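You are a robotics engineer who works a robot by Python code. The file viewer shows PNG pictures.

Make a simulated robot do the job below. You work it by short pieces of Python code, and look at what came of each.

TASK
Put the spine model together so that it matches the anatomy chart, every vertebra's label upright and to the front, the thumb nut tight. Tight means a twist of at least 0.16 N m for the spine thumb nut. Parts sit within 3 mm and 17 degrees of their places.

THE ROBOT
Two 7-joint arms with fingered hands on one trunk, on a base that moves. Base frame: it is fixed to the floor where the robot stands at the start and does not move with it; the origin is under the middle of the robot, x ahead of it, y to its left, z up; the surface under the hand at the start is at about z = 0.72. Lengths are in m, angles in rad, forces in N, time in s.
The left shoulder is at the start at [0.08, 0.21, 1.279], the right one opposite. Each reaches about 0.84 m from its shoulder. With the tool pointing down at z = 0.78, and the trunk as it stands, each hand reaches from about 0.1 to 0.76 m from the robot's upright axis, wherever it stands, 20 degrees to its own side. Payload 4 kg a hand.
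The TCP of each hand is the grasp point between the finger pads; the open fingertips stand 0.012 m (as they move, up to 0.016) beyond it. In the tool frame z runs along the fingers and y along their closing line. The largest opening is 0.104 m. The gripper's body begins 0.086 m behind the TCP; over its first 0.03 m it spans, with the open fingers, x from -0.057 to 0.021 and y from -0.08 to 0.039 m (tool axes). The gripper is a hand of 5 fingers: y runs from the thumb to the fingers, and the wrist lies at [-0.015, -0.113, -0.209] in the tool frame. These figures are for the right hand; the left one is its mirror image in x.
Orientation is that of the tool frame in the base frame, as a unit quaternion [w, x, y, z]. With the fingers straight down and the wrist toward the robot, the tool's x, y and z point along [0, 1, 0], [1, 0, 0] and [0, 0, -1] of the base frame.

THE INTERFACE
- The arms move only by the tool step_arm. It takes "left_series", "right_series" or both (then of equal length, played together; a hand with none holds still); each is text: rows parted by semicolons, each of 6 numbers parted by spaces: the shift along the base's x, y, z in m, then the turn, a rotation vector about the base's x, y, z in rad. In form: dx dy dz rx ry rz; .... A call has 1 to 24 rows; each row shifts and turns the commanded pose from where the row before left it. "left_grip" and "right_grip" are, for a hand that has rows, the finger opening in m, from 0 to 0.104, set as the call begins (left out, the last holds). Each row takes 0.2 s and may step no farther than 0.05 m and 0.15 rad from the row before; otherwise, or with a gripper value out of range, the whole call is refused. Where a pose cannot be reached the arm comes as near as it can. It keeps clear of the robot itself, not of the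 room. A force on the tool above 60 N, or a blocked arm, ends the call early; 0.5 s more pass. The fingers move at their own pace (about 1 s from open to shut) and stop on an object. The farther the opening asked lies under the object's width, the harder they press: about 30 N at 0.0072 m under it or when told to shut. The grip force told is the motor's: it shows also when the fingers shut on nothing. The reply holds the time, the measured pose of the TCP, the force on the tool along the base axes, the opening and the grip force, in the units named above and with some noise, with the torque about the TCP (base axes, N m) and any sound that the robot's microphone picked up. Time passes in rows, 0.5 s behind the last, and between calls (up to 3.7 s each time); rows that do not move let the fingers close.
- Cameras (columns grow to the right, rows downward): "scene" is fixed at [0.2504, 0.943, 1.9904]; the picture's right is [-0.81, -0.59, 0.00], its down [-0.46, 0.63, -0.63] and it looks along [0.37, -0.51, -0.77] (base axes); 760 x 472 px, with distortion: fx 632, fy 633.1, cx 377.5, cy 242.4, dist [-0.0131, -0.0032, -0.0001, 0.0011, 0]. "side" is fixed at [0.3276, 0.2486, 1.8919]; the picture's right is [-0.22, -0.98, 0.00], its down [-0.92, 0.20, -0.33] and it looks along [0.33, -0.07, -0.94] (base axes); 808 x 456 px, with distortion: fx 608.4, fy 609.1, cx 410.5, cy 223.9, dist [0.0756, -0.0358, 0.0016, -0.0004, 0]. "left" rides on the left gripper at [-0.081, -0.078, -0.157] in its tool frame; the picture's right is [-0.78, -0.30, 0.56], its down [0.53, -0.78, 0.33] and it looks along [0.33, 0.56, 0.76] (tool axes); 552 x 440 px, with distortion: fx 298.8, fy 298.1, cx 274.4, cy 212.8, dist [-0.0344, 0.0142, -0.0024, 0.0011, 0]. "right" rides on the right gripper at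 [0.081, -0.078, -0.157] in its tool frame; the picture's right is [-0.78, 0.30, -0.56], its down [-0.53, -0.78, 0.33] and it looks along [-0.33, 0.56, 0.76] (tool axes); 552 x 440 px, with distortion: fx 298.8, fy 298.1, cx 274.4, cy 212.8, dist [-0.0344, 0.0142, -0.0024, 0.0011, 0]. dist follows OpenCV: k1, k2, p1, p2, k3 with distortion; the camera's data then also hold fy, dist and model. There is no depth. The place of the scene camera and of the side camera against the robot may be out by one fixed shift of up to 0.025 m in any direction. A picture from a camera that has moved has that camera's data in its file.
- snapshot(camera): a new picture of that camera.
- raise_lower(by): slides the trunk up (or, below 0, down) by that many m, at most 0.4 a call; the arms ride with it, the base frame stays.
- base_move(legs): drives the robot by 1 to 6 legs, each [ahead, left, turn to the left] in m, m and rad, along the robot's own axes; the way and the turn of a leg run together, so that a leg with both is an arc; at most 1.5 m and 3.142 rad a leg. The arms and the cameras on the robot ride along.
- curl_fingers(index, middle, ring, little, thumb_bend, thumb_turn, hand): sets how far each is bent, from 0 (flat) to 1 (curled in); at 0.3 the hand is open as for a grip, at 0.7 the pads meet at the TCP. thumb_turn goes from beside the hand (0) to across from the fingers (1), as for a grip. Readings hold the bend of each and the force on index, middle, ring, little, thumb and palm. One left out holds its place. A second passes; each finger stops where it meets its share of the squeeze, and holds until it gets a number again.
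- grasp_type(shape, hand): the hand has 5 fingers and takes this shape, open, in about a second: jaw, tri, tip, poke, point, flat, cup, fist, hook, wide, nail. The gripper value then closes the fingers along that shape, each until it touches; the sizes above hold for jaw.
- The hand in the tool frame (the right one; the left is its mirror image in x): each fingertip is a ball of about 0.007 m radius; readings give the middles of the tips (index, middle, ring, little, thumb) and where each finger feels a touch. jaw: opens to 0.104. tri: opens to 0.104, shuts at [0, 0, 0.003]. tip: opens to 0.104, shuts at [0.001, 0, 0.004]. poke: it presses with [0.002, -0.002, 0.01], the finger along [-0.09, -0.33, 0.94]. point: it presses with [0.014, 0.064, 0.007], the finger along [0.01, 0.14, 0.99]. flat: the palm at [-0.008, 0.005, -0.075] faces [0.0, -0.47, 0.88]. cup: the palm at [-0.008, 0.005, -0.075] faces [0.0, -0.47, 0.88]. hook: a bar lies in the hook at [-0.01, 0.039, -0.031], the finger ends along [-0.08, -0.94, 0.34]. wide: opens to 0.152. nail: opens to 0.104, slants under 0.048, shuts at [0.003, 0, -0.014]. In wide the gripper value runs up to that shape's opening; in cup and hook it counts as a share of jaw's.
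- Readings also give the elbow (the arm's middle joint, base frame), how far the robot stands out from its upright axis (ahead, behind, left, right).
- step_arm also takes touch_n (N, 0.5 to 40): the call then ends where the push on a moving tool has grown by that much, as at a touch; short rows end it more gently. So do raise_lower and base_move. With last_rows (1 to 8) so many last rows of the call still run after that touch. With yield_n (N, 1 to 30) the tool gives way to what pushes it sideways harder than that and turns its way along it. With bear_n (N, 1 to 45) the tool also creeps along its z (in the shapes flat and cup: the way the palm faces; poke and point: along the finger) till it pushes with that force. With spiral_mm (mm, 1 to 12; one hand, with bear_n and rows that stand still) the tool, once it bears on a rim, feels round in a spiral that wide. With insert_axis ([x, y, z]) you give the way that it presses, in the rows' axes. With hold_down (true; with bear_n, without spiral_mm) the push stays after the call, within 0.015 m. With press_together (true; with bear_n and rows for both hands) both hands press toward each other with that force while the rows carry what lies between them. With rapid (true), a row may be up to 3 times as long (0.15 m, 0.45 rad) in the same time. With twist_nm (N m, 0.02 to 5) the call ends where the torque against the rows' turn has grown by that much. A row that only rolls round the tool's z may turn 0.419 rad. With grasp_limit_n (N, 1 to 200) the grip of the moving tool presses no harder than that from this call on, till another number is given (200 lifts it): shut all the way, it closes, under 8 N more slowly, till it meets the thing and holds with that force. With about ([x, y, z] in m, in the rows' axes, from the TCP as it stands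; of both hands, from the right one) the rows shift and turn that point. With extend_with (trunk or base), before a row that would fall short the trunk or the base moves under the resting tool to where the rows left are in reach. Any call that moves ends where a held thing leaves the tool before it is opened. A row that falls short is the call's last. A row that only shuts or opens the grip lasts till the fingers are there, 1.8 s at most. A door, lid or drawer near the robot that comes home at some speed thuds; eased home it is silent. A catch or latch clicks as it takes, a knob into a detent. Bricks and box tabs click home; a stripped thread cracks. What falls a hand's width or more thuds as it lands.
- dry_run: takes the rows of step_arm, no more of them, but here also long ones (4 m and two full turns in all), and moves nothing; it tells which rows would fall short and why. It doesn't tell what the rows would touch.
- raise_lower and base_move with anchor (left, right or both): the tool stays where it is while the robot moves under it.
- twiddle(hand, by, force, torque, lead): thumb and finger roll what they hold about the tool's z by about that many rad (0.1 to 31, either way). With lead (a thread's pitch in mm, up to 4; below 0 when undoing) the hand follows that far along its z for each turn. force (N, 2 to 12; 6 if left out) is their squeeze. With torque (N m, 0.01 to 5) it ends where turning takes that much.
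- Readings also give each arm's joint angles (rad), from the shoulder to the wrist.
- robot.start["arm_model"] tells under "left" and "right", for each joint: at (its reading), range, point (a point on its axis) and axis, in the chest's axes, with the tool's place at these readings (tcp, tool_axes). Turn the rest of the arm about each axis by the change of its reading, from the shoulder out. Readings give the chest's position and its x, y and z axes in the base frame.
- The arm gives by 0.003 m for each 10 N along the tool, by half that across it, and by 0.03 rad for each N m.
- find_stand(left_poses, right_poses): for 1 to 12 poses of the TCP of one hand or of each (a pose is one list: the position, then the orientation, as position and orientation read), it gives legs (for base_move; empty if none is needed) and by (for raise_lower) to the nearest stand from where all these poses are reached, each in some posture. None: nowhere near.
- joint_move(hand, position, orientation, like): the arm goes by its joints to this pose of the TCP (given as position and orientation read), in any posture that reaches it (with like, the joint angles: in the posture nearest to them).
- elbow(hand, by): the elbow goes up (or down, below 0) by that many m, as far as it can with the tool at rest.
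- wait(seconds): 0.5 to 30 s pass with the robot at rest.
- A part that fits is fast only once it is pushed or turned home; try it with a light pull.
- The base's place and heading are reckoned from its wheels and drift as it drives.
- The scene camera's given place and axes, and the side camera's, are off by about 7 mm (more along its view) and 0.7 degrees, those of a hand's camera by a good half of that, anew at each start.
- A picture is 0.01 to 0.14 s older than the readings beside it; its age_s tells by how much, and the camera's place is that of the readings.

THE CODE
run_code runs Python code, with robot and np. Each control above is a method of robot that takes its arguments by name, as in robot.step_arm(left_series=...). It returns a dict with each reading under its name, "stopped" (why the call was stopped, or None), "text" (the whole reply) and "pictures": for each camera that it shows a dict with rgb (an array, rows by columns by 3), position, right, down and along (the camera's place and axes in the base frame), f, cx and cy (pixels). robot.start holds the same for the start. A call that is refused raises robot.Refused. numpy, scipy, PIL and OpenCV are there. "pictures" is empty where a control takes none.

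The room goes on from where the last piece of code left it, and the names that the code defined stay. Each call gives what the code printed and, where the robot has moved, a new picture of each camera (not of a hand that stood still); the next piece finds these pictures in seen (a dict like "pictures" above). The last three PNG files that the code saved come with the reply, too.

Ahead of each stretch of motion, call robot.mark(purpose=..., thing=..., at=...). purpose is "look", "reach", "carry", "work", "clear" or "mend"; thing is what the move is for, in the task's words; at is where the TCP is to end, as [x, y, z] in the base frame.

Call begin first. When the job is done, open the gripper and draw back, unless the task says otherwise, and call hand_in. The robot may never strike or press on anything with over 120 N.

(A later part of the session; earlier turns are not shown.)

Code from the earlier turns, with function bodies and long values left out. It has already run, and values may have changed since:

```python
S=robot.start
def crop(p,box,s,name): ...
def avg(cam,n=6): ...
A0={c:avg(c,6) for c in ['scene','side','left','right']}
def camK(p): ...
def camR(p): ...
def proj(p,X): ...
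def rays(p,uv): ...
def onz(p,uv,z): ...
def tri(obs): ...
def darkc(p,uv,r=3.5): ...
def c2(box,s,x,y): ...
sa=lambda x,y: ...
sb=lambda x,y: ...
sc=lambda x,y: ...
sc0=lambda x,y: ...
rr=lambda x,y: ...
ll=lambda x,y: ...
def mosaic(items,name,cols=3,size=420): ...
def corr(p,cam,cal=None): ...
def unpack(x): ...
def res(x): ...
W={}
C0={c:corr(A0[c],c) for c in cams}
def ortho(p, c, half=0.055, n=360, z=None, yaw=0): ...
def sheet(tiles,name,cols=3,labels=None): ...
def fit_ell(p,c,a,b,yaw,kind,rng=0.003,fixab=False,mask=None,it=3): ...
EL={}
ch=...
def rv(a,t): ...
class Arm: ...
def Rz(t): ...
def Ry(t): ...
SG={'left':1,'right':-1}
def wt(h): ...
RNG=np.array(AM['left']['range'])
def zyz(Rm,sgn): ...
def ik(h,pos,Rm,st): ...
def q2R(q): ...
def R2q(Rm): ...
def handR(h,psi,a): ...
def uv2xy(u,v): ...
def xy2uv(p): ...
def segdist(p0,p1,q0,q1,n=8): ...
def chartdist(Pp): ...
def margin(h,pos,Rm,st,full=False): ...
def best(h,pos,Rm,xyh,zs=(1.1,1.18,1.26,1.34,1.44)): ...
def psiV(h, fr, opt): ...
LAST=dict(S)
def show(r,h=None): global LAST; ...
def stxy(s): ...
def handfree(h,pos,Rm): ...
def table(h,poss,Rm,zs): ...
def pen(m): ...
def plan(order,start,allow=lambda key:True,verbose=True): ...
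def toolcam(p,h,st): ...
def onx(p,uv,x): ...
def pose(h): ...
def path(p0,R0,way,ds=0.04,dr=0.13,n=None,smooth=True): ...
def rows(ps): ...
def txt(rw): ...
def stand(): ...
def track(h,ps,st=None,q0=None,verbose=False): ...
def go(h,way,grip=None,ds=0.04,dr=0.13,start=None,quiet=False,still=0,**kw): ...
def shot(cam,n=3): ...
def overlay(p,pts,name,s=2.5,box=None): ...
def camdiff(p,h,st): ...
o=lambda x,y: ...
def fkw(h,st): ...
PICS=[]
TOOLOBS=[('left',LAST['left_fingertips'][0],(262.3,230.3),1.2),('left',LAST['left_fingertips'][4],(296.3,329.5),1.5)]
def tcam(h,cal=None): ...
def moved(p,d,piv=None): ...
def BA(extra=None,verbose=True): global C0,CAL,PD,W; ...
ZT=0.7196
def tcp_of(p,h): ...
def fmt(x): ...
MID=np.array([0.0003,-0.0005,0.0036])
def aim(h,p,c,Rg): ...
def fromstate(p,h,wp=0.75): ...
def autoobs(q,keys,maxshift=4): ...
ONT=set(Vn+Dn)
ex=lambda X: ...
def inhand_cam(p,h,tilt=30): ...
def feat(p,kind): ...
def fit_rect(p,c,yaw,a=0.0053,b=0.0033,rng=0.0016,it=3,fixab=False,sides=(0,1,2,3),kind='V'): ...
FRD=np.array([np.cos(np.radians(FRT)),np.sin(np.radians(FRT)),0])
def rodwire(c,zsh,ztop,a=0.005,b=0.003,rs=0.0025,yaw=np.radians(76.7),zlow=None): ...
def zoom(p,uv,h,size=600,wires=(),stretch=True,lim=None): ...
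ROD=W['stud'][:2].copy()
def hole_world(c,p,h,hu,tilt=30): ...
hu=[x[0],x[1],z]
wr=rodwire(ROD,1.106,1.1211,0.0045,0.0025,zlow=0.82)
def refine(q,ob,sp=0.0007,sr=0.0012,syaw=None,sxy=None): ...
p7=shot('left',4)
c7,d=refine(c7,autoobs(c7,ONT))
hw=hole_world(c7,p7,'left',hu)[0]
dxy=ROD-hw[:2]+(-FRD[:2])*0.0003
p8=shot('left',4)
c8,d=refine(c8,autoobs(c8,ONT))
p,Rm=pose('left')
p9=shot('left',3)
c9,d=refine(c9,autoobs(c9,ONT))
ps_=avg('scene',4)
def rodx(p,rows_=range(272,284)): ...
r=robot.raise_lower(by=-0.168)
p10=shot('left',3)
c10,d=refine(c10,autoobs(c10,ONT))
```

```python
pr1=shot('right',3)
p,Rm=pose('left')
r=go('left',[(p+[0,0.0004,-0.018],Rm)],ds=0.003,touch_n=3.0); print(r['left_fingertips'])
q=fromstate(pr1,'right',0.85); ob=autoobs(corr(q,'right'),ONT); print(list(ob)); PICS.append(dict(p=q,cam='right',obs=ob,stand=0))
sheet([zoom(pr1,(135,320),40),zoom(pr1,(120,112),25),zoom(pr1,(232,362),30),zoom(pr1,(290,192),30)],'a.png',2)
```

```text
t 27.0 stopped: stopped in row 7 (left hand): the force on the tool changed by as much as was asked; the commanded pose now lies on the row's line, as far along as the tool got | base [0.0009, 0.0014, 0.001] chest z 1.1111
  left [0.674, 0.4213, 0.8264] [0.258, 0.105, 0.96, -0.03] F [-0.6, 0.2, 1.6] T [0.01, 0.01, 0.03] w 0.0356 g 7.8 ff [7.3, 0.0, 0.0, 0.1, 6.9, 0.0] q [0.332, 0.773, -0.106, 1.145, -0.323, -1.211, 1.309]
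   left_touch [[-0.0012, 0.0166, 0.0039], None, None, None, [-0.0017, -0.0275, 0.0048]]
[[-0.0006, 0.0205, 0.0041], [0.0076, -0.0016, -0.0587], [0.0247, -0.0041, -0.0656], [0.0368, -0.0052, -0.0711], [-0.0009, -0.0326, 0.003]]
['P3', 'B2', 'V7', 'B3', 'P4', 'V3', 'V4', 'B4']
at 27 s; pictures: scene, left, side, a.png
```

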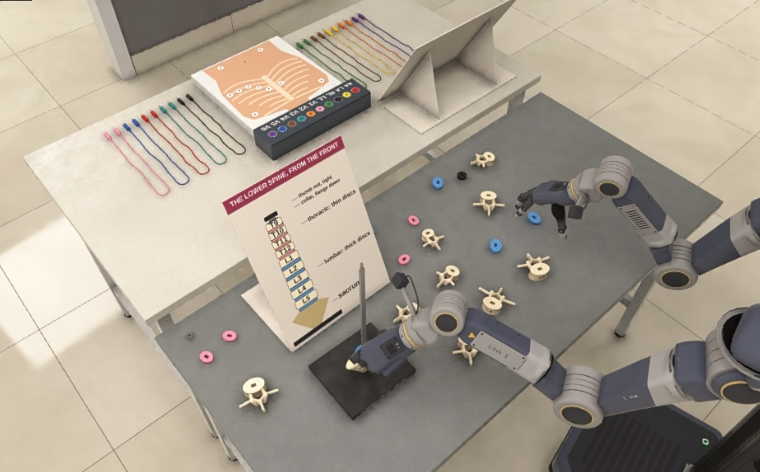

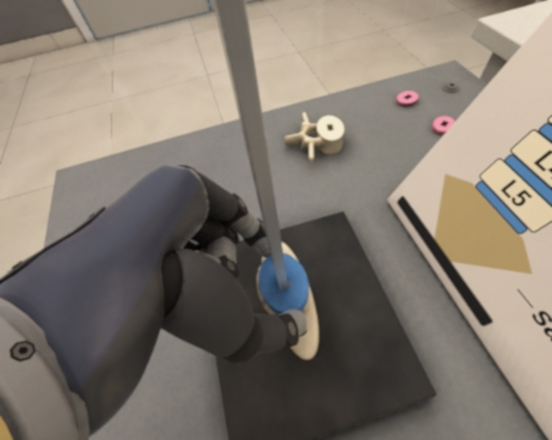

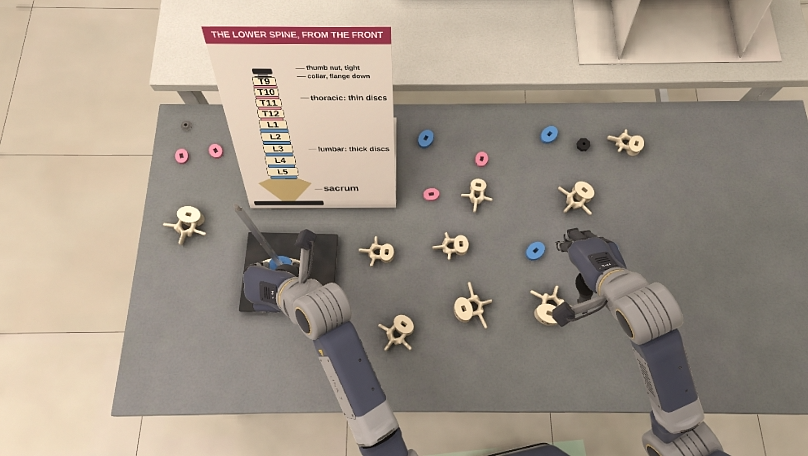

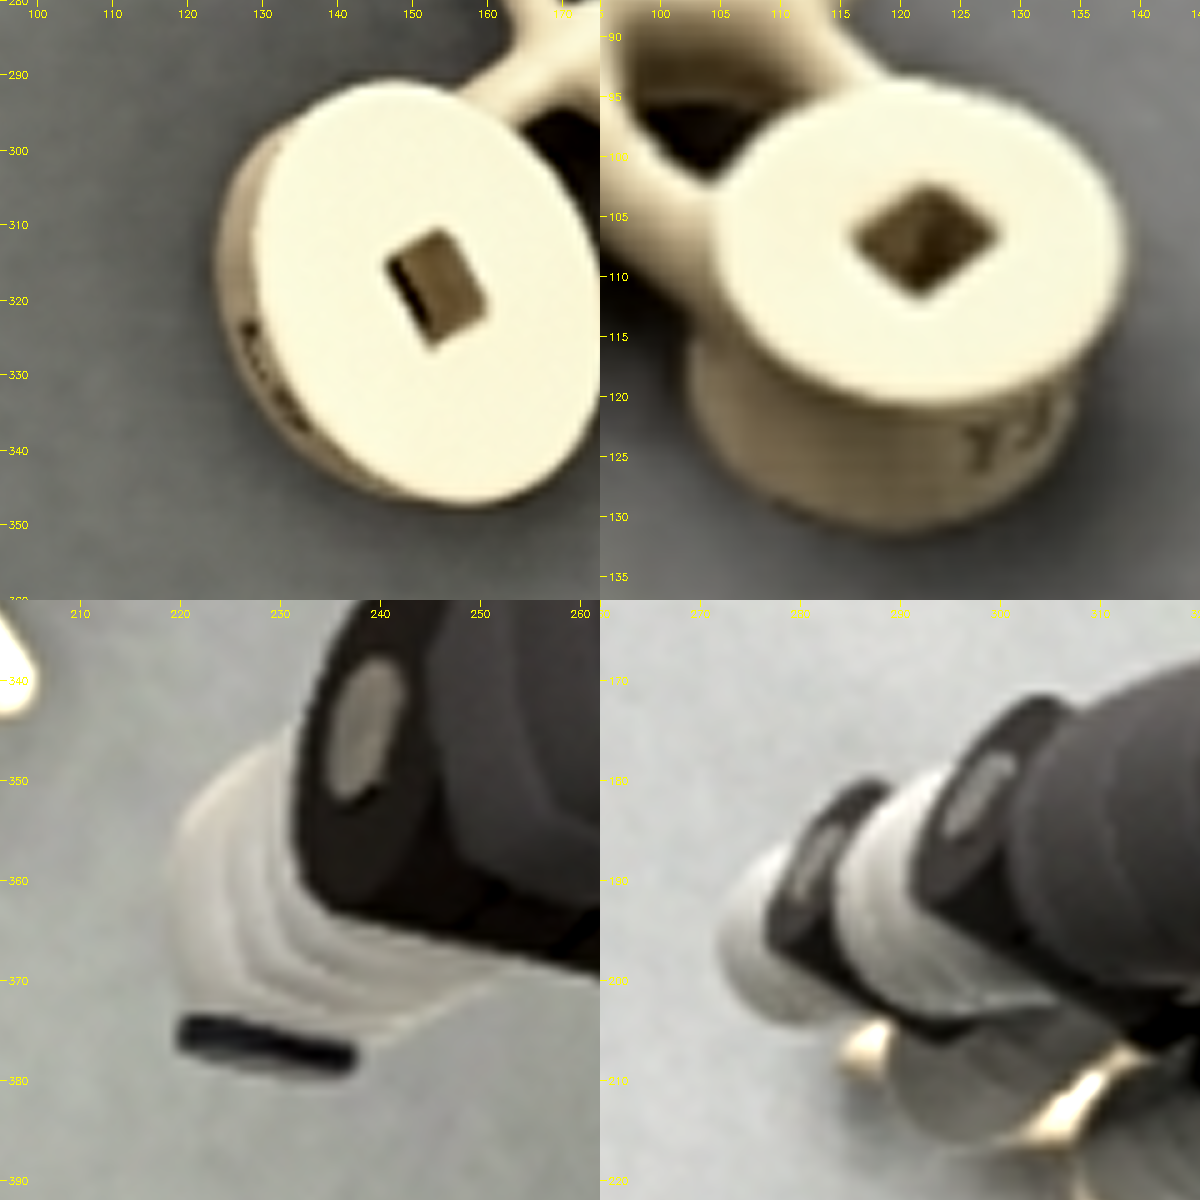

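```python
tlc=tcam('left'); Mv=np.array([-1,1,1.])
dth=np.array(S['right_fingertips'][4])-np.array(S['left_fingertips'][4])*Mv
for uvl,xl,uvr in[((300,354.5),-0.009,(238.5,345)),((319.5,384.3),-0.005,(220.5,375)),((303,387.5),0.005,(237,377.7))]:
    Xt=onx(tlc,uvl,xl)[0]*Mv+dth*0.5; TOOLOBS.append(('right',Xt,uvr,1.5))
TOOLOBS.append(('right',[0.0063,0.0579,0.0035],(281.1,195.1),1.0))
for p in(p9,p10):
    q=fromstate(p,'left',0.85); PICS.append(dict(p=q,cam='left',obs=autoobs(corr(q,'left'),ONT),stand=0))
PICS[-2]['obs'].update({'stud':(np.array([250.3,141.8]),1.0)})
BA(ex); ROD=W['stud'][:2].copy(); print({k:W[k] for k in('stud','shoulder','rodfoot','V7','B4','P4')})
CH={k:tri([(C0[c],np.array(uv)) for c,uv in v.items()])[0] for k,v in ch.items()}
PHI=np.radians(np.arange(-180,180,10.))
need=[('V7','right',56.6),('V1','left',63.2),('V8','right',7),('V6','right',-147),('V9','left',41.5),('V4','right',-112),('B3','right',-53.8),('B4','right',-59.9),('B5','right',-25.1),('B2','right',-15)]
out=[]
for u in(0.1,0.15,0.2,0.25):
  for v in(0.25,0.3,0.35,0.4,0.45):
    for hd in(-20,-10,0,10):
        xyh=stxy((u,v,hd))
        m=[best(h,W[k],handR(h,ps_,30),xyh,(1.1,1.18,1.26))[0] for k,h,ps_ in need]
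        m+=[best(h,[*ROD,1.14],handR(h,ps_,30),xyh,(1.3,1.38,1.45))[0] for h,ps_ in[('left',-103.3),('right',76.7)]]
        out.append((min(m),u,v,hd,np.round(m,2)))
out.sort(key=lambda o:-o[0])
for o_ in out[:12]: print(o_)
```

```text
0 scene max px 0.40 stud 
1 side max px 0.49 rodfoot 
2 left max px 0.29 stud [-0.0001 -0.0005 -0.0004 -0.0002  0.0004 -0.0002]
3 right max px 0.28 V7 [ 0.0003 -0.0001  0.0004 -0.0003  0.     -0.0003]
4 left max px 0.22 rodfoot [-0.     -0.0004 -0.0001 -0.001   0.0005 -0.0001]
5 left max px 0.10 V9 [ 0.0004 -0.0002 -0.0006  0.0002  0.0001  0.0002]
6 left max px 0.20 P4 [-0.0006  0.0004  0.0005  0.0008 -0.0004  0.0002]
7 left max px 0.19 stud [ 0.0005  0.0002  0.0002  0.0012 -0.0003  0.0006]
8 right max px 0.27 V7 [-0.0001  0.0007  0.      0.0002 -0.0003 -0.0007]
9 left max px 0.33 stud [-0.0004 -0.0001  0.     -0.0005 -0.0001 -0.0005]
10 left max px 0.05 V1 [-0.0001  0.      0.      0.0001 -0.0001  0.0001]
tool left [-0.2214 -0.5118]
tool left [-1.0593  0.5624]
tool right [0.6915 0.4961]
tool right [ 0.4399 -0.4383]
tool right [ 0.2775 -0.0229]
tool right [-0.5658  0.5824]
rms 0.4255624401889919 stands [[0. 0. 0.]]
scene [ 0.0042 -0.0031  0.0012 -0.0046  0.0035  0.0046]
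side [ 0.0013 -0.0005  0.0101  0.0003  0.0003 -0.0011]
left [ 0.0019 -0.0019 -0.0015 -0.0067  0.0025  0.0024]
right [ 0.0026 -0.0013 -0.0034  0.0101 -0.0079 -0.0082]
{'stud': array([0.6768, 0.417 , 1.1216]), 'shoulder': array([0.6768, 0.4169, 1.1066]), 'rodfoot': array([0.6769, 0.4173, 0.8141]), 'V7': array([ 0.4947, -0.0586,  0.7445]), 'B4': array([ 0.6248, -0.0734,  0.7279]), 'P4': array([0.7908, 0.1028, 0.7248])}
(np.float64(0.5193773954385006), 0.25, 0.4, -20, array([0.52, 0.94, 0.75, 0.89, 0.53, 0.52, 0.83, 0.88, 0.62, 0.82, 0.63, 0.88]))
(np.float64(0.5111759661682826), 0.2, 0.4, -20, array([0.55, 1.09, 0.85, 0.62, 0.58, 0.51, 0.55, 1.02, 0.71, 0.52, 0.61, 0.75]))
(np.float64(0.4277438506250051), 0.25, 0.3, 0, array([0.45, 1.06, 0.45, 0.86, 0.62, 0.43, 1.03, 0.55, 0.82, 1.1 , 0.5 , 0.95]))
(np.float64(0.4202249897560759), 0.2, 0.35, -20, array([0.63, 1.1 , 0.85, 0.64, 0.62, 0.42, 0.64, 0.96, 0.73, 0.5 , 0.5 , 0.6 ]))
(np.float64(0.4196731959202984), 0.15, 0.4, -10, array([0.51, 1.12, 0.83, 0.53, 0.46, 0.92, 0.42, 1.08, 0.66, 0.42, 0.5 , 0.72]))
(np.float64(0.4143484473333485), 0.2, 0.4, -10, array([0.41, 1.08, 0.76, 0.83, 0.53, 0.59, 0.73, 0.91, 0.57, 0.75, 0.59, 0.85]))
(np.float64(0.4117137270393877), 0.15, 0.35, -10, array([0.6 , 1.12, 0.89, 0.55, 0.72, 0.83, 0.54, 1.01, 0.68, 0.41, 0.48, 0.57]))
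(np.float64(0.4102286181439523), 0.25, 0.35, -10, array([0.41, 1.1 , 0.61, 0.88, 0.56, 0.45, 1.05, 0.7 , 0.68, 1.  , 0.54, 0.94]))
(np.float64(0.4028736991194898), 0.25, 0.35, 0, array([0.4 , 1.07, 0.46, 0.91, 0.65, 0.53, 0.96, 0.56, 0.67, 1.02, 0.52, 1.01]))
(np.float64(0.38946815268031), 0.2, 0.35, 10, array([0.39, 1.03, 0.51, 0.96, 0.74, 0.71, 1.  , 0.62, 0.54, 1.  , 0.44, 0.96]))
(np.float64(0.3894237853135829), 0.2, 0.3, 0, array([0.48, 1.1 , 0.6 , 0.8 , 0.74, 0.39, 1.03, 0.71, 0.75, 0.91, 0.42, 0.84]))
(np.float64(0.38897103211757633), 0.2, 0.35, 0, array([0.39, 1.14, 0.63, 0.89, 0.69, 0.54, 0.96, 0.74, 0.64, 0.93, 0.52, 0.92]))
at 27 s; pictures: none, as the robot has not moved
```

```python
PHI=np.radians(np.arange(-180,180,4.))
HP={h:np.array([[0.015*SG[h],-0.1135,-0.209],[0.015*SG[h],-0.07,-0.155],[0.018*SG[h],-0.03,-0.105],[0.018*SG[h],0.01,-0.07],[-0.081*SG[h],-0.082,-0.163],[-0.04*SG[h],-0.085,-0.17],[0,0.04,-0.02],[0,-0.04,-0.02]]) for h in SG}
HRAD=np.array([0.07,0.05,0.042,0.038,0.028,0.02,0.02,0.02])
def clear(h,p,Rm,e=None):
    pts=p+HP[h]@Rm.T; rad=HRAD
    if e is not None: pts=np.vstack([pts,e+(pts[0]-e)*np.linspace(0,0.8,5)[:,None]]); rad=np.r_[rad,np.full(5,0.06)]
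    return np.array([(segdist(pts,pts,np.r_[ROD,0.72],np.r_[ROD,1.125],1)-rad).min(),(chartdist(pts)-rad).min(),(pts[:,2]-rad).min()-ZT])
def track(h,ps,st=None,q0=None,verbose=False):
    st=st or stand(); q=np.array(LAST[h+'_joint angles'] if q0 is None else q0); worst=9; jump=0; cl=np.full(3,9.)
    for p,Rm in ps:
        Q,E,w,sh=ik(h,p,Rm,st)
        if len(Q)==0: return 'unreachable',p
        m=np.minimum(Q-RNG[:,0],RNG[:,1]-Q).min(1); d=np.linalg.norm(Q-q,axis=1)
        j=(d+2*np.clip(0.35-m,0,None)).argmin(); jump=max(jump,np.abs(Q[j]-q).max()); q=Q[j]; worst=min(worst,m[j]); c=clear(h,p,Rm,E[j]); cl=np.minimum(cl,c)
        if verbose: print(p.round(3),q.round(2),E[j].round(2),c.round(3))
    return 'margin %.2f jump %.2f'%(worst,jump),q.round(2),'rod,chart,table',cl.round(3)
def go2(ways,grips={},ds=0.04,dr=0.13,lead=0,dry=False,**kw):
    ps={h:path(*pose(h),w,ds,dr) for h,w in ways.items()}; n=max(len(v) for v in ps.values())-1
    ps={h:path(*pose(h),w,ds,dr,n=n) for h,w in ways.items()}
    rw={h:[np.zeros(6)]*lead+rows(v) for h,v in ps.items()}
    if dry:
        for h in ps: print(h,n,track(h,ps[h][1:]))
        print(robot.dry_run(**{h+'_series':txt(v[:24]) for h,v in rw.items()})['text']); return
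    for i in range(0,n+lead,24):
        a={h+'_series':txt(v[i:i+24]) for h,v in rw.items()}
        if i==0: a.update({h+'_grip':g_ for h,g_ in grips.items()})
        r=robot.step_arm(**a,**kw)
        if r['stopped']: break
    show(r); return r
MAIN=(0.2,0.37,-13.3); mx=stxy(MAIN); print(mx)
def rel(p,st): return Rz(-st[2])@(np.array(p)-[st[0],st[1],0])
p,Rm=pose('left'); zc=LAST['chest position'][2]
l5rel=rel(W['V7'],mx); print(l5rel)
ways={'left':[(p+FRD*0.05+[0,0,0.006],Rm),([0.5,0.5,0.83],None),([0.35,0.54,0.80],handR('left',76,30))],
      'right':[(np.r_[l5rel[:2],0.80],handR('right',56.6+13.3,30))]}
go2(ways,dry=True)
ps=path(*pose('right'),ways['right']); track('right',ps[1:],verbose=True)
ps=path(*pose('left'),ways['left']); track('left',ps[1:],verbose=True)
```

```text
(np.float64(0.2797541773150163), np.float64(0.31406623548990176), np.float64(-0.23212879051524585))
[ 0.2949 -0.3133  0.7445]
left 11 ('margin 0.42 jump 0.18', array([ 1.45,  0.16, -0.4 ,  1.92,  0.28, -1.29,  0.51]), 'rod,chart,table', array([0.037, 0.208, 0.032]))
right 11 ('margin 0.02 jump 0.56', array([ 1.55,  1.11, -1.6 ,  1.53,  1.9 , -1.71, -1.  ]), 'rod,chart,table', array([0.495, 0.368, 0.048]))
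every row is in reach
left fingertips at the last pose, as now bent (base frame): [[0.359, 0.56, 0.797], [0.316, 0.547, 0.847], [0.298, 0.55, 0.843], [0.285, 0.551, 0.842], [0.346, 0.509, 0.797]]
right fingertips at the last pose, as now bent (base frame): [[0.308, -0.257, 0.8], [0.321, -0.261, 0.791], [0.337, -0.266, 0.786], [0.357, -0.276, 0.794], [0.273, -0.369, 0.798]]
[ 0.512 -0.107  0.86 ] [-0.2   0.54  0.    1.82 -0.02 -1.75  0.1 ] [ 0.21 -0.18  0.84] [0.495 0.368 0.064]
[ 0.49  -0.128  0.854] [-0.08  0.49  0.    1.88  0.15 -1.79 -0.03] [ 0.2  -0.2   0.84] [0.538 0.393 0.057]
[ 0.468 -0.149  0.848] [ 0.04  0.45  0.    1.92  0.32 -1.84 -0.16] [ 0.19 -0.21  0.83] [0.56  0.418 0.052]
[ 0.447 -0.169  0.842] [ 0.17  0.42  0.    1.92  0.47 -1.9  -0.28] [ 0.18 -0.23  0.83] [0.583 0.443 0.05 ]
[ 0.425 -0.19   0.836] [ 0.28  0.41  0.    1.9   0.6  -1.98 -0.41] [ 0.18 -0.24  0.83] [0.607 0.469 0.048]
[ 0.403 -0.21   0.83 ] [ 0.67  0.42 -0.34  1.87  0.83 -1.98 -0.45] [ 0.16 -0.28  0.83] [0.631 0.495 0.05 ]
[ 0.382 -0.231  0.824] [ 0.98  0.47 -0.62  1.81  1.04 -1.98 -0.51] [ 0.14 -0.32  0.84] [0.656 0.522 0.057]
[ 0.36  -0.252  0.818] [ 1.2   0.55 -0.84  1.75  1.22 -1.97 -0.59] [ 0.12 -0.35  0.85] [0.682 0.55  0.069]
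[ 0.338 -0.272  0.812] [ 1.5   0.93 -1.4   1.68  1.66 -1.66 -0.68] [ 0.08 -0.45  0.93] [0.708 0.578 0.088]
[ 0.317 -0.293  0.806] [ 1.54  1.02 -1.5   1.61  1.79 -1.68 -0.84] [ 0.07 -0.46  0.95] [0.735 0.607 0.083]
[ 0.295 -0.313  0.8  ] [ 1.55  1.11 -1.6   1.53  1.9  -1.71 -1.  ] [ 0.07 -0.48  0.98] [0.763 0.636 0.078]
[0.637 0.432 0.83 ] [ 0.38  0.68 -0.11  1.31 -0.29 -1.26  1.24] [0.24 0.28 0.87] [0.042 0.214 0.086]
[0.601 0.447 0.832] [ 0.46  0.6  -0.12  1.44 -0.24 -1.3   1.17] [0.22 0.28 0.85] [0.074 0.249 0.073]
[0.567 0.464 0.831] [ 0.55  0.53 -0.13  1.55 -0.19 -1.31  1.09] [0.19 0.28 0.84] [0.109 0.283 0.063]
[0.532 0.483 0.831] [ 0.65  0.47 -0.15  1.64 -0.12 -1.32  1.01] [0.17 0.29 0.83] [0.146 0.317 0.055]
[0.497 0.499 0.828] [ 0.77  0.41 -0.17  1.72 -0.05 -1.33  0.92] [0.15 0.28 0.83] [0.182 0.351 0.048]
[0.461 0.51  0.822] [ 0.9   0.34 -0.2   1.79  0.02 -1.32  0.84] [0.13 0.28 0.82] [0.219 0.385 0.042]
[0.424 0.52  0.815] [ 1.05  0.27 -0.25  1.85  0.1  -1.31  0.74] [0.11 0.27 0.82] [0.257 0.42  0.037]
[0.387 0.53  0.807] [ 1.24  0.21 -0.31  1.9   0.19 -1.3   0.63] [0.09 0.25 0.81] [0.295 0.456 0.034]
[0.35 0.54 0.8 ] [ 1.45  0.16 -0.4   1.92  0.28 -1.29  0.51] [0.08 0.24 0.81] [0.333 0.491 0.032]
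at 27 s; pictures: scene, side
```

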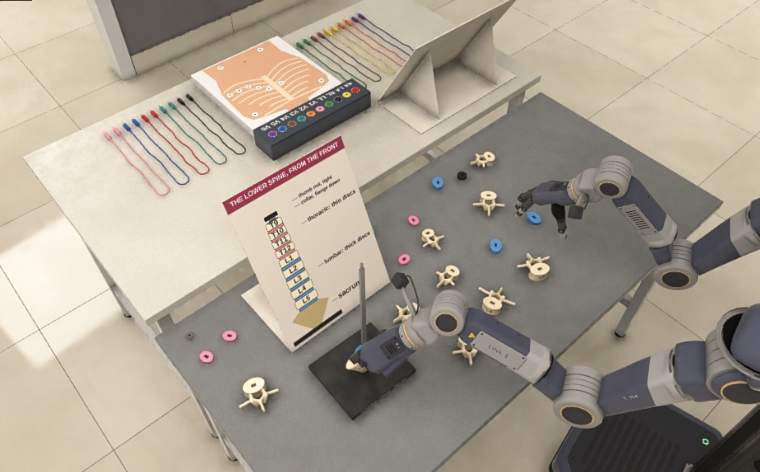

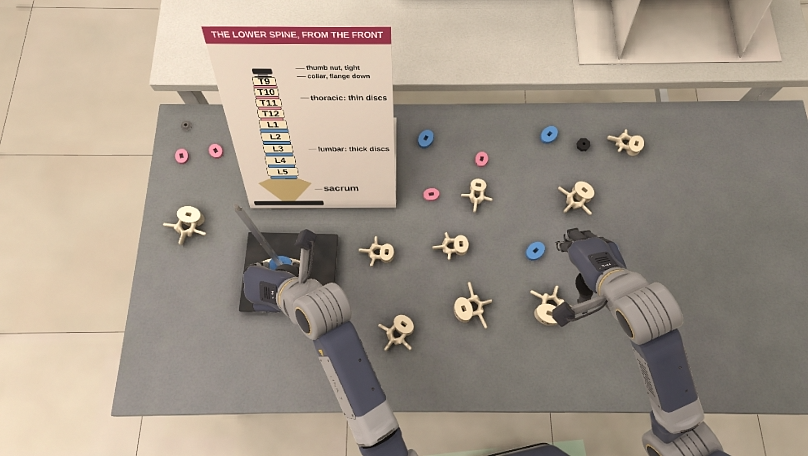

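```python
b5rel=rel(W['B5'],mx); print(b5rel)
Rg=handR('left',56.6,30); c=W['V7']
ways={'left':[(p+FRD*0.05+[0,0,0.006],Rm),([0.55,0.25,0.85],None),(np.r_[c[:2]+[0.004,0.02],0.815],Rg),(np.r_[c[:2],0.785],Rg)],
      'right':[(np.r_[b5rel[:2],0.82],handR('right',-25.1+13.3,30))]}
go2(ways,dry=True)
ps=path(*pose('left'),ways['left']+[(np.r_[c[:2],0.738],Rg)]); print(track('left',ps[1:],verbose=True))
```

```text
[ 0.4252 -0.4471  0.728 ]
left 15 ('margin 0.31 jump 0.16', array([-0.77,  0.48, -0.14,  1.45, -0.71, -1.64,  1.91]), 'rod,chart,table', array([0.04 , 0.209, 0.044]))
right 15 ('margin 0.24 jump 0.10', array([ 1.01,  0.52,  0.  ,  1.51,  0.81, -1.77, -0.34]), 'rod,chart,table', array([0.479, 0.365, 0.044]))
every row is in reach
left fingertips at the last pose, as now bent (base frame): [[0.51, -0.042, 0.781], [0.465, -0.04, 0.832], [0.449, -0.032, 0.828], [0.437, -0.026, 0.827], [0.481, -0.086, 0.782]]
right fingertips at the last pose, as now bent (base frame): [[0.483, -0.452, 0.821], [0.481, -0.466, 0.812], [0.478, -0.483, 0.806], [0.471, -0.504, 0.815], [0.367, -0.434, 0.819]]
[0.64  0.422 0.831] [ 0.36  0.68 -0.11  1.31 -0.31 -1.27  1.26] [0.24 0.27 0.87] [0.04  0.21  0.086]
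[0.616 0.404 0.835] [ 0.35  0.61 -0.12  1.45 -0.3  -1.33  1.24] [0.22 0.27 0.85] [0.047 0.228 0.073]
[0.6   0.371 0.838] [ 0.31  0.54 -0.13  1.56 -0.32 -1.39  1.25] [0.21 0.26 0.84] [0.056 0.237 0.064]
[0.585 0.335 0.842] [ 0.25  0.49 -0.14  1.66 -0.35 -1.45  1.27] [0.2  0.24 0.84] [0.079 0.243 0.057]
[0.57  0.299 0.845] [ 0.18  0.44 -0.16  1.75 -0.38 -1.5   1.3 ] [0.19 0.23 0.83] [0.109 0.25  0.052]
[0.556 0.262 0.847] [ 0.1   0.4  -0.17  1.81 -0.42 -1.55  1.34] [0.18 0.22 0.83] [0.142 0.255 0.048]
[0.546 0.225 0.846] [ 0.    0.38 -0.18  1.84 -0.47 -1.59  1.39] [0.17 0.22 0.82] [0.176 0.255 0.045]
[0.539 0.187 0.842] [-0.1   0.36 -0.19  1.85 -0.52 -1.61  1.45] [0.17 0.21 0.82] [0.211 0.252 0.044]
[0.532 0.148 0.838] [-0.21  0.36 -0.19  1.83 -0.56 -1.64  1.52] [0.17 0.2  0.82] [0.246 0.251 0.044]
[0.525 0.11  0.833] [-0.32  0.37 -0.19  1.8  -0.6  -1.66  1.58] [0.17 0.19 0.82] [0.283 0.255 0.044]
[0.518 0.072 0.828] [-0.43  0.38 -0.18  1.76 -0.63 -1.68  1.64] [0.17 0.18 0.83] [0.32  0.265 0.046]
[0.511 0.033 0.824] [-0.54  0.41 -0.17  1.7  -0.66 -1.69  1.7 ] [0.17 0.16 0.83] [0.357 0.28  0.049]
[ 0.505 -0.005  0.818] [-0.64  0.45 -0.15  1.63 -0.68 -1.69  1.76] [0.17 0.15 0.83] [0.394 0.298 0.052]
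[ 0.499 -0.037  0.805] [-0.71  0.47 -0.15  1.54 -0.69 -1.67  1.83] [0.17 0.14 0.83] [0.426 0.314 0.055]
[ 0.496 -0.054  0.776] [-0.76  0.46 -0.15  1.45 -0.7  -1.62  1.92] [0.17 0.14 0.83] [0.444 0.319 0.054]
[ 0.495 -0.059  0.738] [-0.76  0.42 -0.15  1.36 -0.71 -1.54  2.01] [0.16 0.14 0.83] [0.448 0.317 0.016]
('margin 0.31 jump 0.16', array([-0.76,  0.42, -0.15,  1.36, -0.71, -1.54,  2.01]), 'rod,chart,table', array([0.04 , 0.21 , 0.016]))
at 27 s; pictures: scene, side
```

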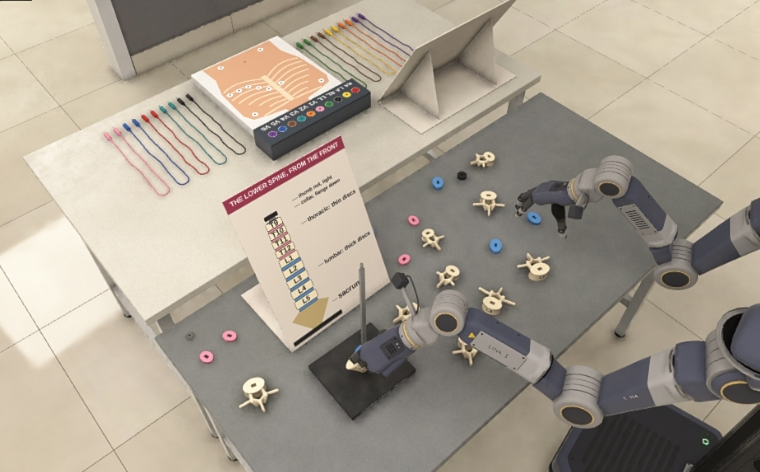

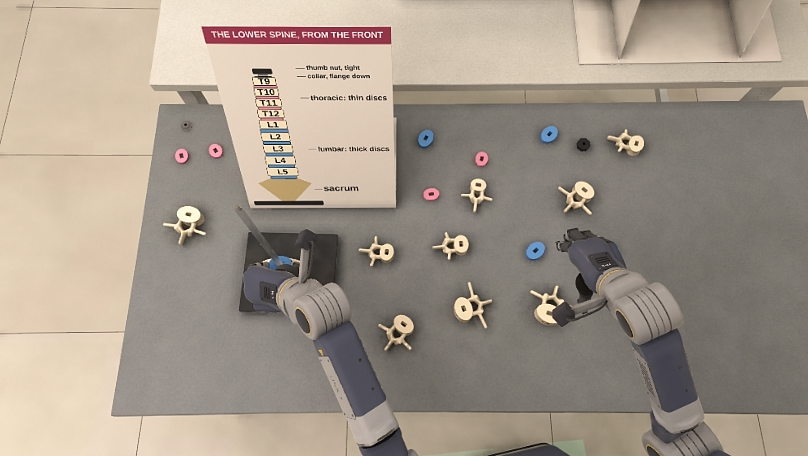

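```python
p,Rm=pose('left'); e=p+FRD*0.05+[0,0,0.008]
robot.mark(purpose='clear',thing='thick blue disc',at=list(e))
r=go2({'left':[(e,Rm)]},{'left':0.068},ds=0.025,lead=2)
pa=shot('left',2)
robot.mark(purpose='reach',thing='vertebra L5',at=[c[0],c[1],0.738])
r=go2({'left':[([0.55,0.25,0.85],None),(np.r_[c[:2]+[0.004,0.02],0.81],Rg),(np.r_[c[:2],0.772],Rg)],
      'right':[(np.r_[b5rel[:2],0.83],handR('right',-25.1+13.3,30))]},ds=0.045)
pb=shot('left',3); cb=corr(fromstate(pb,'left',0.85),'left')
sheet([zoom(pa,(330,280),70),zoom(cb,(290,280),70)],'a.png',2)
print('rod column in scene',rodx(A0['scene'],range(263,276)),rodx(avg('scene',3),range(263,276)))
```

```text
t 29.5 stopped: None | base [0.0009, 0.0014, 0.001] chest z 1.1111
  left [0.626, 0.4345, 0.8333] [0.258, 0.104, 0.96, -0.03] F [0.0, -0.2, -0.6] T [-0.03, 0.01, 0.0] w 0.0717 g 0.0 ff [0.1, 0.0, 0.0, 0.1, 0.0, 0.0] q [0.384, 0.651, -0.084, 1.374, -0.29, -1.29, 1.21]
  right [0.5336, -0.0868, 0.8655] [0.0, 0.708, 0.707, -0.001] F [-0.6, 0.0, 0.3] T [0.04, -0.02, 0.03] w 0.1036 g 0.1 ff [0.0, 0.0, 0.0, 0.0, 0.0, 0.0] q [-0.257, 0.6, -0.07, 1.74, -0.159, -1.719, 0.253]
t 33.0 stopped: None | base [0.0009, 0.0014, 0.001] chest z 1.1106
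  left [0.4969, -0.0626, 0.7711] [0.248, 0.275, 0.926, -0.074] F [-0.3, 0.1, -0.3] T [0.02, -0.04, -0.01] w 0.0717 g 0.1 ff [0.1, 0.1, 0.1, 0.0, 0.0, 0.0] q [-0.52, 0.504, -0.508, 1.426, -0.56, -1.691, 2.042]
  right [0.4257, -0.4479, 0.832] [-0.163, 0.748, 0.611, 0.201] F [0.8, 0.4, 0.4] T [0.03, 0.0, -0.03] w 0.1036 g 0.0 ff [0.0, 0.0, 0.0, 0.1, 0.1, 0.0] q [0.635, 0.592, 0.527, 1.541, 0.559, -1.923, -0.482]
rod column in scene 361.395793555932 361.3932566771836
at 33 s; pictures: scene, right, left, side, a.png
```

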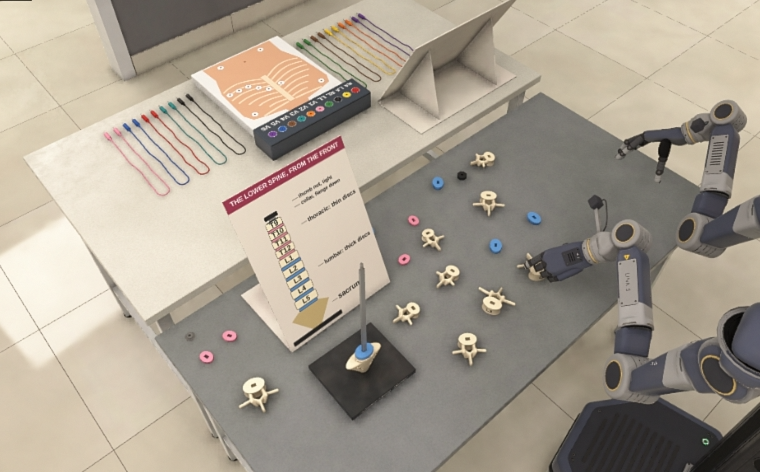

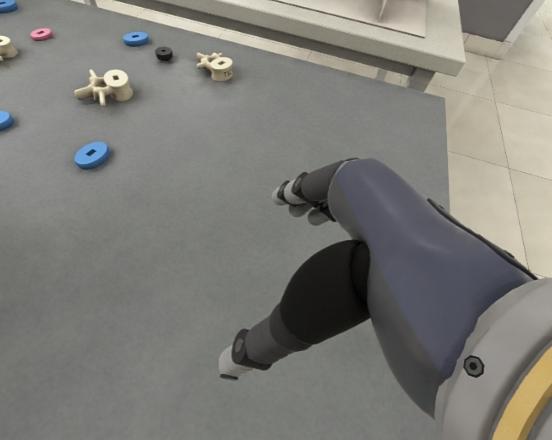

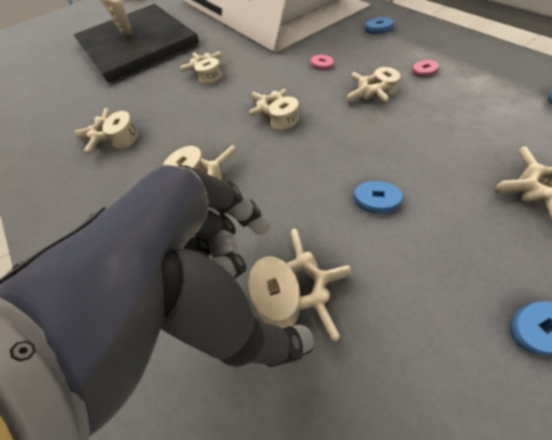

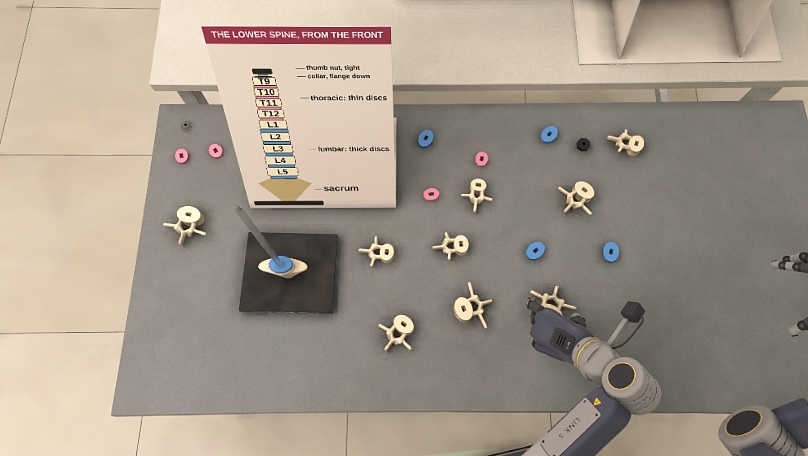

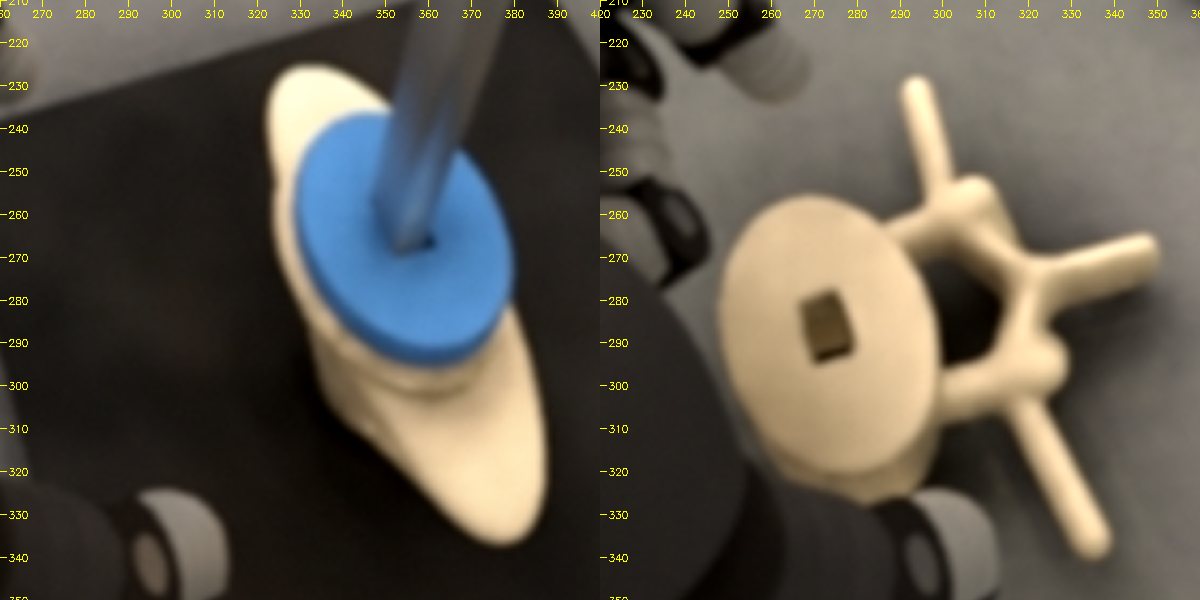

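```python
pr2=shot('right',4)
sheet([zoom(pr2,(220,68),22),zoom(pr2,(112,86),30),zoom(pr2,(163,53),14),zoom(pb,(122,130),24),zoom(pb,(282,112),22),zoom(pb,(206,70),20)],'a.png',3)
for p_,h in[(pb,'left'),(pr2,'right')]:
    q=fromstate(p_,h,0.85); ob=autoobs(corr(q,h),ONT); print(list(ob)); PICS.append(dict(p=q,cam=h,obs=ob,stand=0))
BA(ex); ROD=W['stud'][:2].copy(); cb=PICS[-2]['c']
def locate(c,k):
    z=W[k][2]; x,e=fit_rect(c,W[k],EL[k][4],kind=k[0]); x2,e2,n=fit_ell(c,[x[0],x[1],z],EL[k][2],EL[k][3],EL[k][4],k[0],0.002)
    print(k,'hole',fmt(x),'| ell',fmt(x2),'map',W[k]); return x,x2
x,x2=locate(cb,'V7')
```

```text
['V2', 'P3', 'B2', 'V7', 'P4', 'V3', 'V4', 'V9', 'B4']
['P3', 'B5', 'V5', 'B3', 'V6']
0 scene max px 0.32 stud 
1 side max px 0.60 shoulder 
2 left max px 0.21 stud [ 0.     -0.0007 -0.0004 -0.0003  0.0004  0.0002]
3 right max px 0.31 V7 [ 0.0004 -0.0001  0.0005 -0.0006  0.      0.0002]
4 left max px 0.25 rodfoot [ 0.     -0.0003 -0.0002 -0.0014  0.0002 -0.    ]
5 left max px 0.12 B1 [ 0.0005 -0.0002 -0.0008  0.0003 -0.      0.0003]
6 left max px 0.18 B2 [-0.0006  0.0005  0.0004  0.0004 -0.0006  0.0003]
7 left max px 0.20 stud [ 0.0006  0.0002  0.0002  0.0014 -0.0003  0.0007]
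8 right max px 0.32 B4 [-0.      0.0007  0.0002  0.0001 -0.0005 -0.0002]
9 left max px 0.28 stud [-0.0004 -0.0001 -0.0001 -0.0003 -0.0002 -0.0004]
10 left max px 0.05 V1 [-0.0001  0.0001  0.      0.0001 -0.      0.0002]
11 left max px 0.38 P4 [-0.0003 -0.      0.0006  0.      0.001  -0.0009]
12 right max px 0.42 P3 [-0.0001  0.     -0.0004  0.0005  0.0006 -0.0008]
tool left [-0.0766 -0.3798]
tool left [-0.936   0.6069]
tool right [0.5875 0.4886]
tool right [ 0.3033 -0.3451]
tool right [0.1947 0.089 ]
tool right [-0.5018  0.3686]
rms 0.4582317268754936 stands [[0. 0. 0.]]
scene [ 0.0045 -0.0032  0.0008 -0.0045  0.0035  0.005 ]
side [ 0.0022 -0.001   0.0101  0.0011  0.0006 -0.0007]
left [ 0.0019 -0.0021 -0.0017 -0.0061  0.0028  0.0022]
right [ 0.0027 -0.001  -0.0031  0.0094 -0.0072 -0.0083]
V7 hole (0.4950 -0.0588) 11.6 x 7.7 yaw 55.9 | ell (0.4951 -0.0588) 49.6 x 35.7 yaw 56.9 map [ 0.495  -0.0588  0.7441]
at 33 s; pictures: a.png
```

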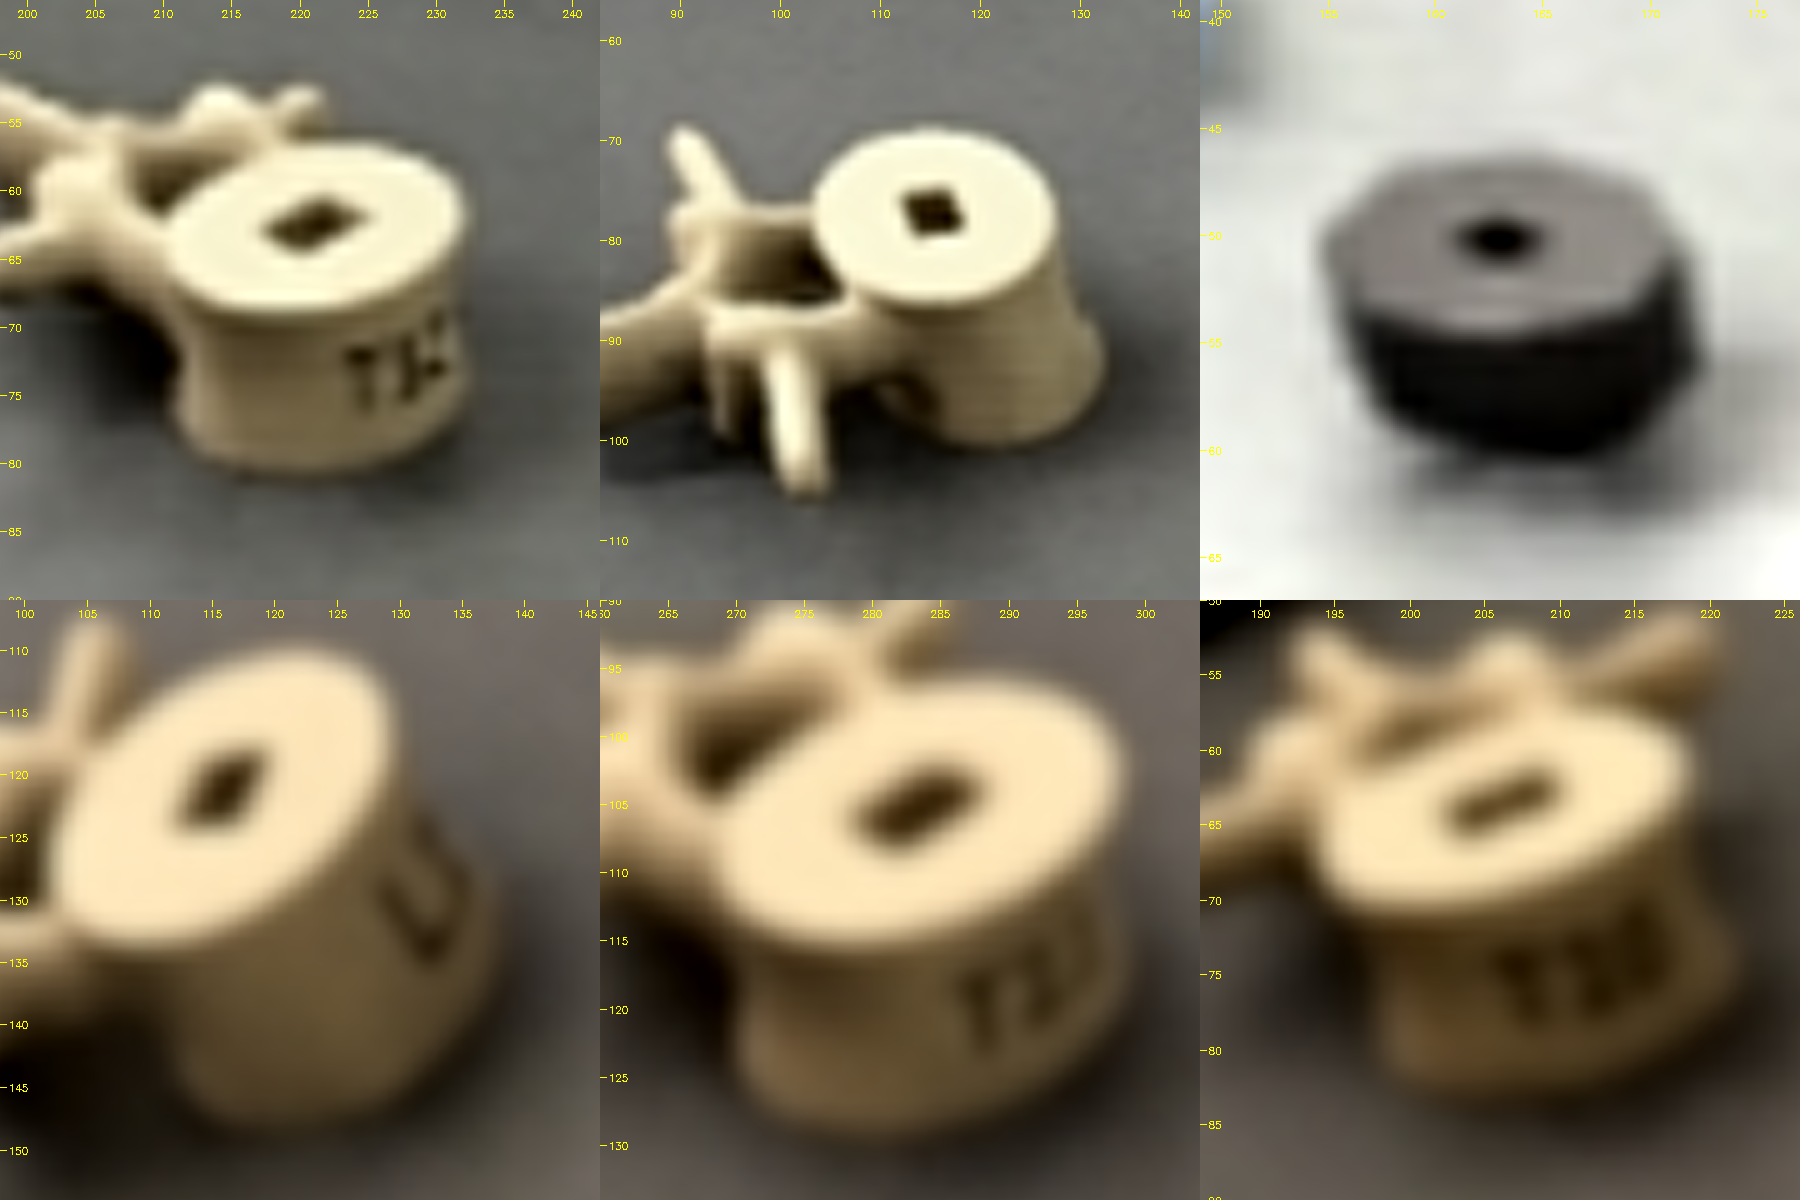

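```python
def tool_by_cam(c,h):
    t=tcam(h); Rt=camR(c).T@camR(t); return c['position']-Rt@t['position'],Rt
def to_grasp(h,c,ctr,psi,tilt=30,mid=None):
    "shift and attitude (in the arm's own readings) that put the middle of the tips at ctr, given the refined camera c"
    t,Rt=tool_by_cam(c,h); Rg=handR(h,psi,tilt); m=(MID if mid is None else np.array(mid))*[SG[h],1,1]
    p,Rm=pose(h); return p+(np.array(ctr)-Rg@m-t),Rg@Rt.T@Rm
tg,Rg=to_grasp('left',cb,[x2[0],x2[1],W['V7'][2]-0.010],56.6); print(tg)
r=go('left',[(np.r_[tg[:2],0.757],Rg),(tg,Rg)],ds=0.012)
pc=shot('left',2); q,Ru=inhand_cam(pc,'left'); zt=W['V7'][2]-r['left_position'][2]
xh=fit_rect(q,[0.002,0,zt],np.pi/2,0.0058,0.0038,rng=0.003)[0]; print(fmt(xh),zt, np.array(r['left_fingertips'])[[0,4]]@Ru.T)
sheet([zoom(pc,(290,280),70)],'a.png',1)
```

```text
[ 0.4947 -0.0579  0.7368]
t 34.1 stopped: None | base [0.0009, 0.0014, 0.001] chest z 1.1106
  left [0.4944, -0.0562, 0.7393] [0.246, 0.279, 0.925, -0.074] F [1.4, -0.4, -0.2] T [0.0, 0.06, -0.01] w 0.0717 g 0.1 ff [0.0, 0.0, 0.1, 0.0, 0.0, 0.0] q [-0.506, 0.443, -0.513, 1.389, -0.581, -1.606, 2.084]
(0.0023 -0.0005) 11.8 x 7.7 yaw 90.4 0.004845915059883854 [[ 0.0015  0.0418 -0.0036]
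 [ 0.0016 -0.0421 -0.0024]]
at 34 s; pictures: scene, left, side, a.png
```

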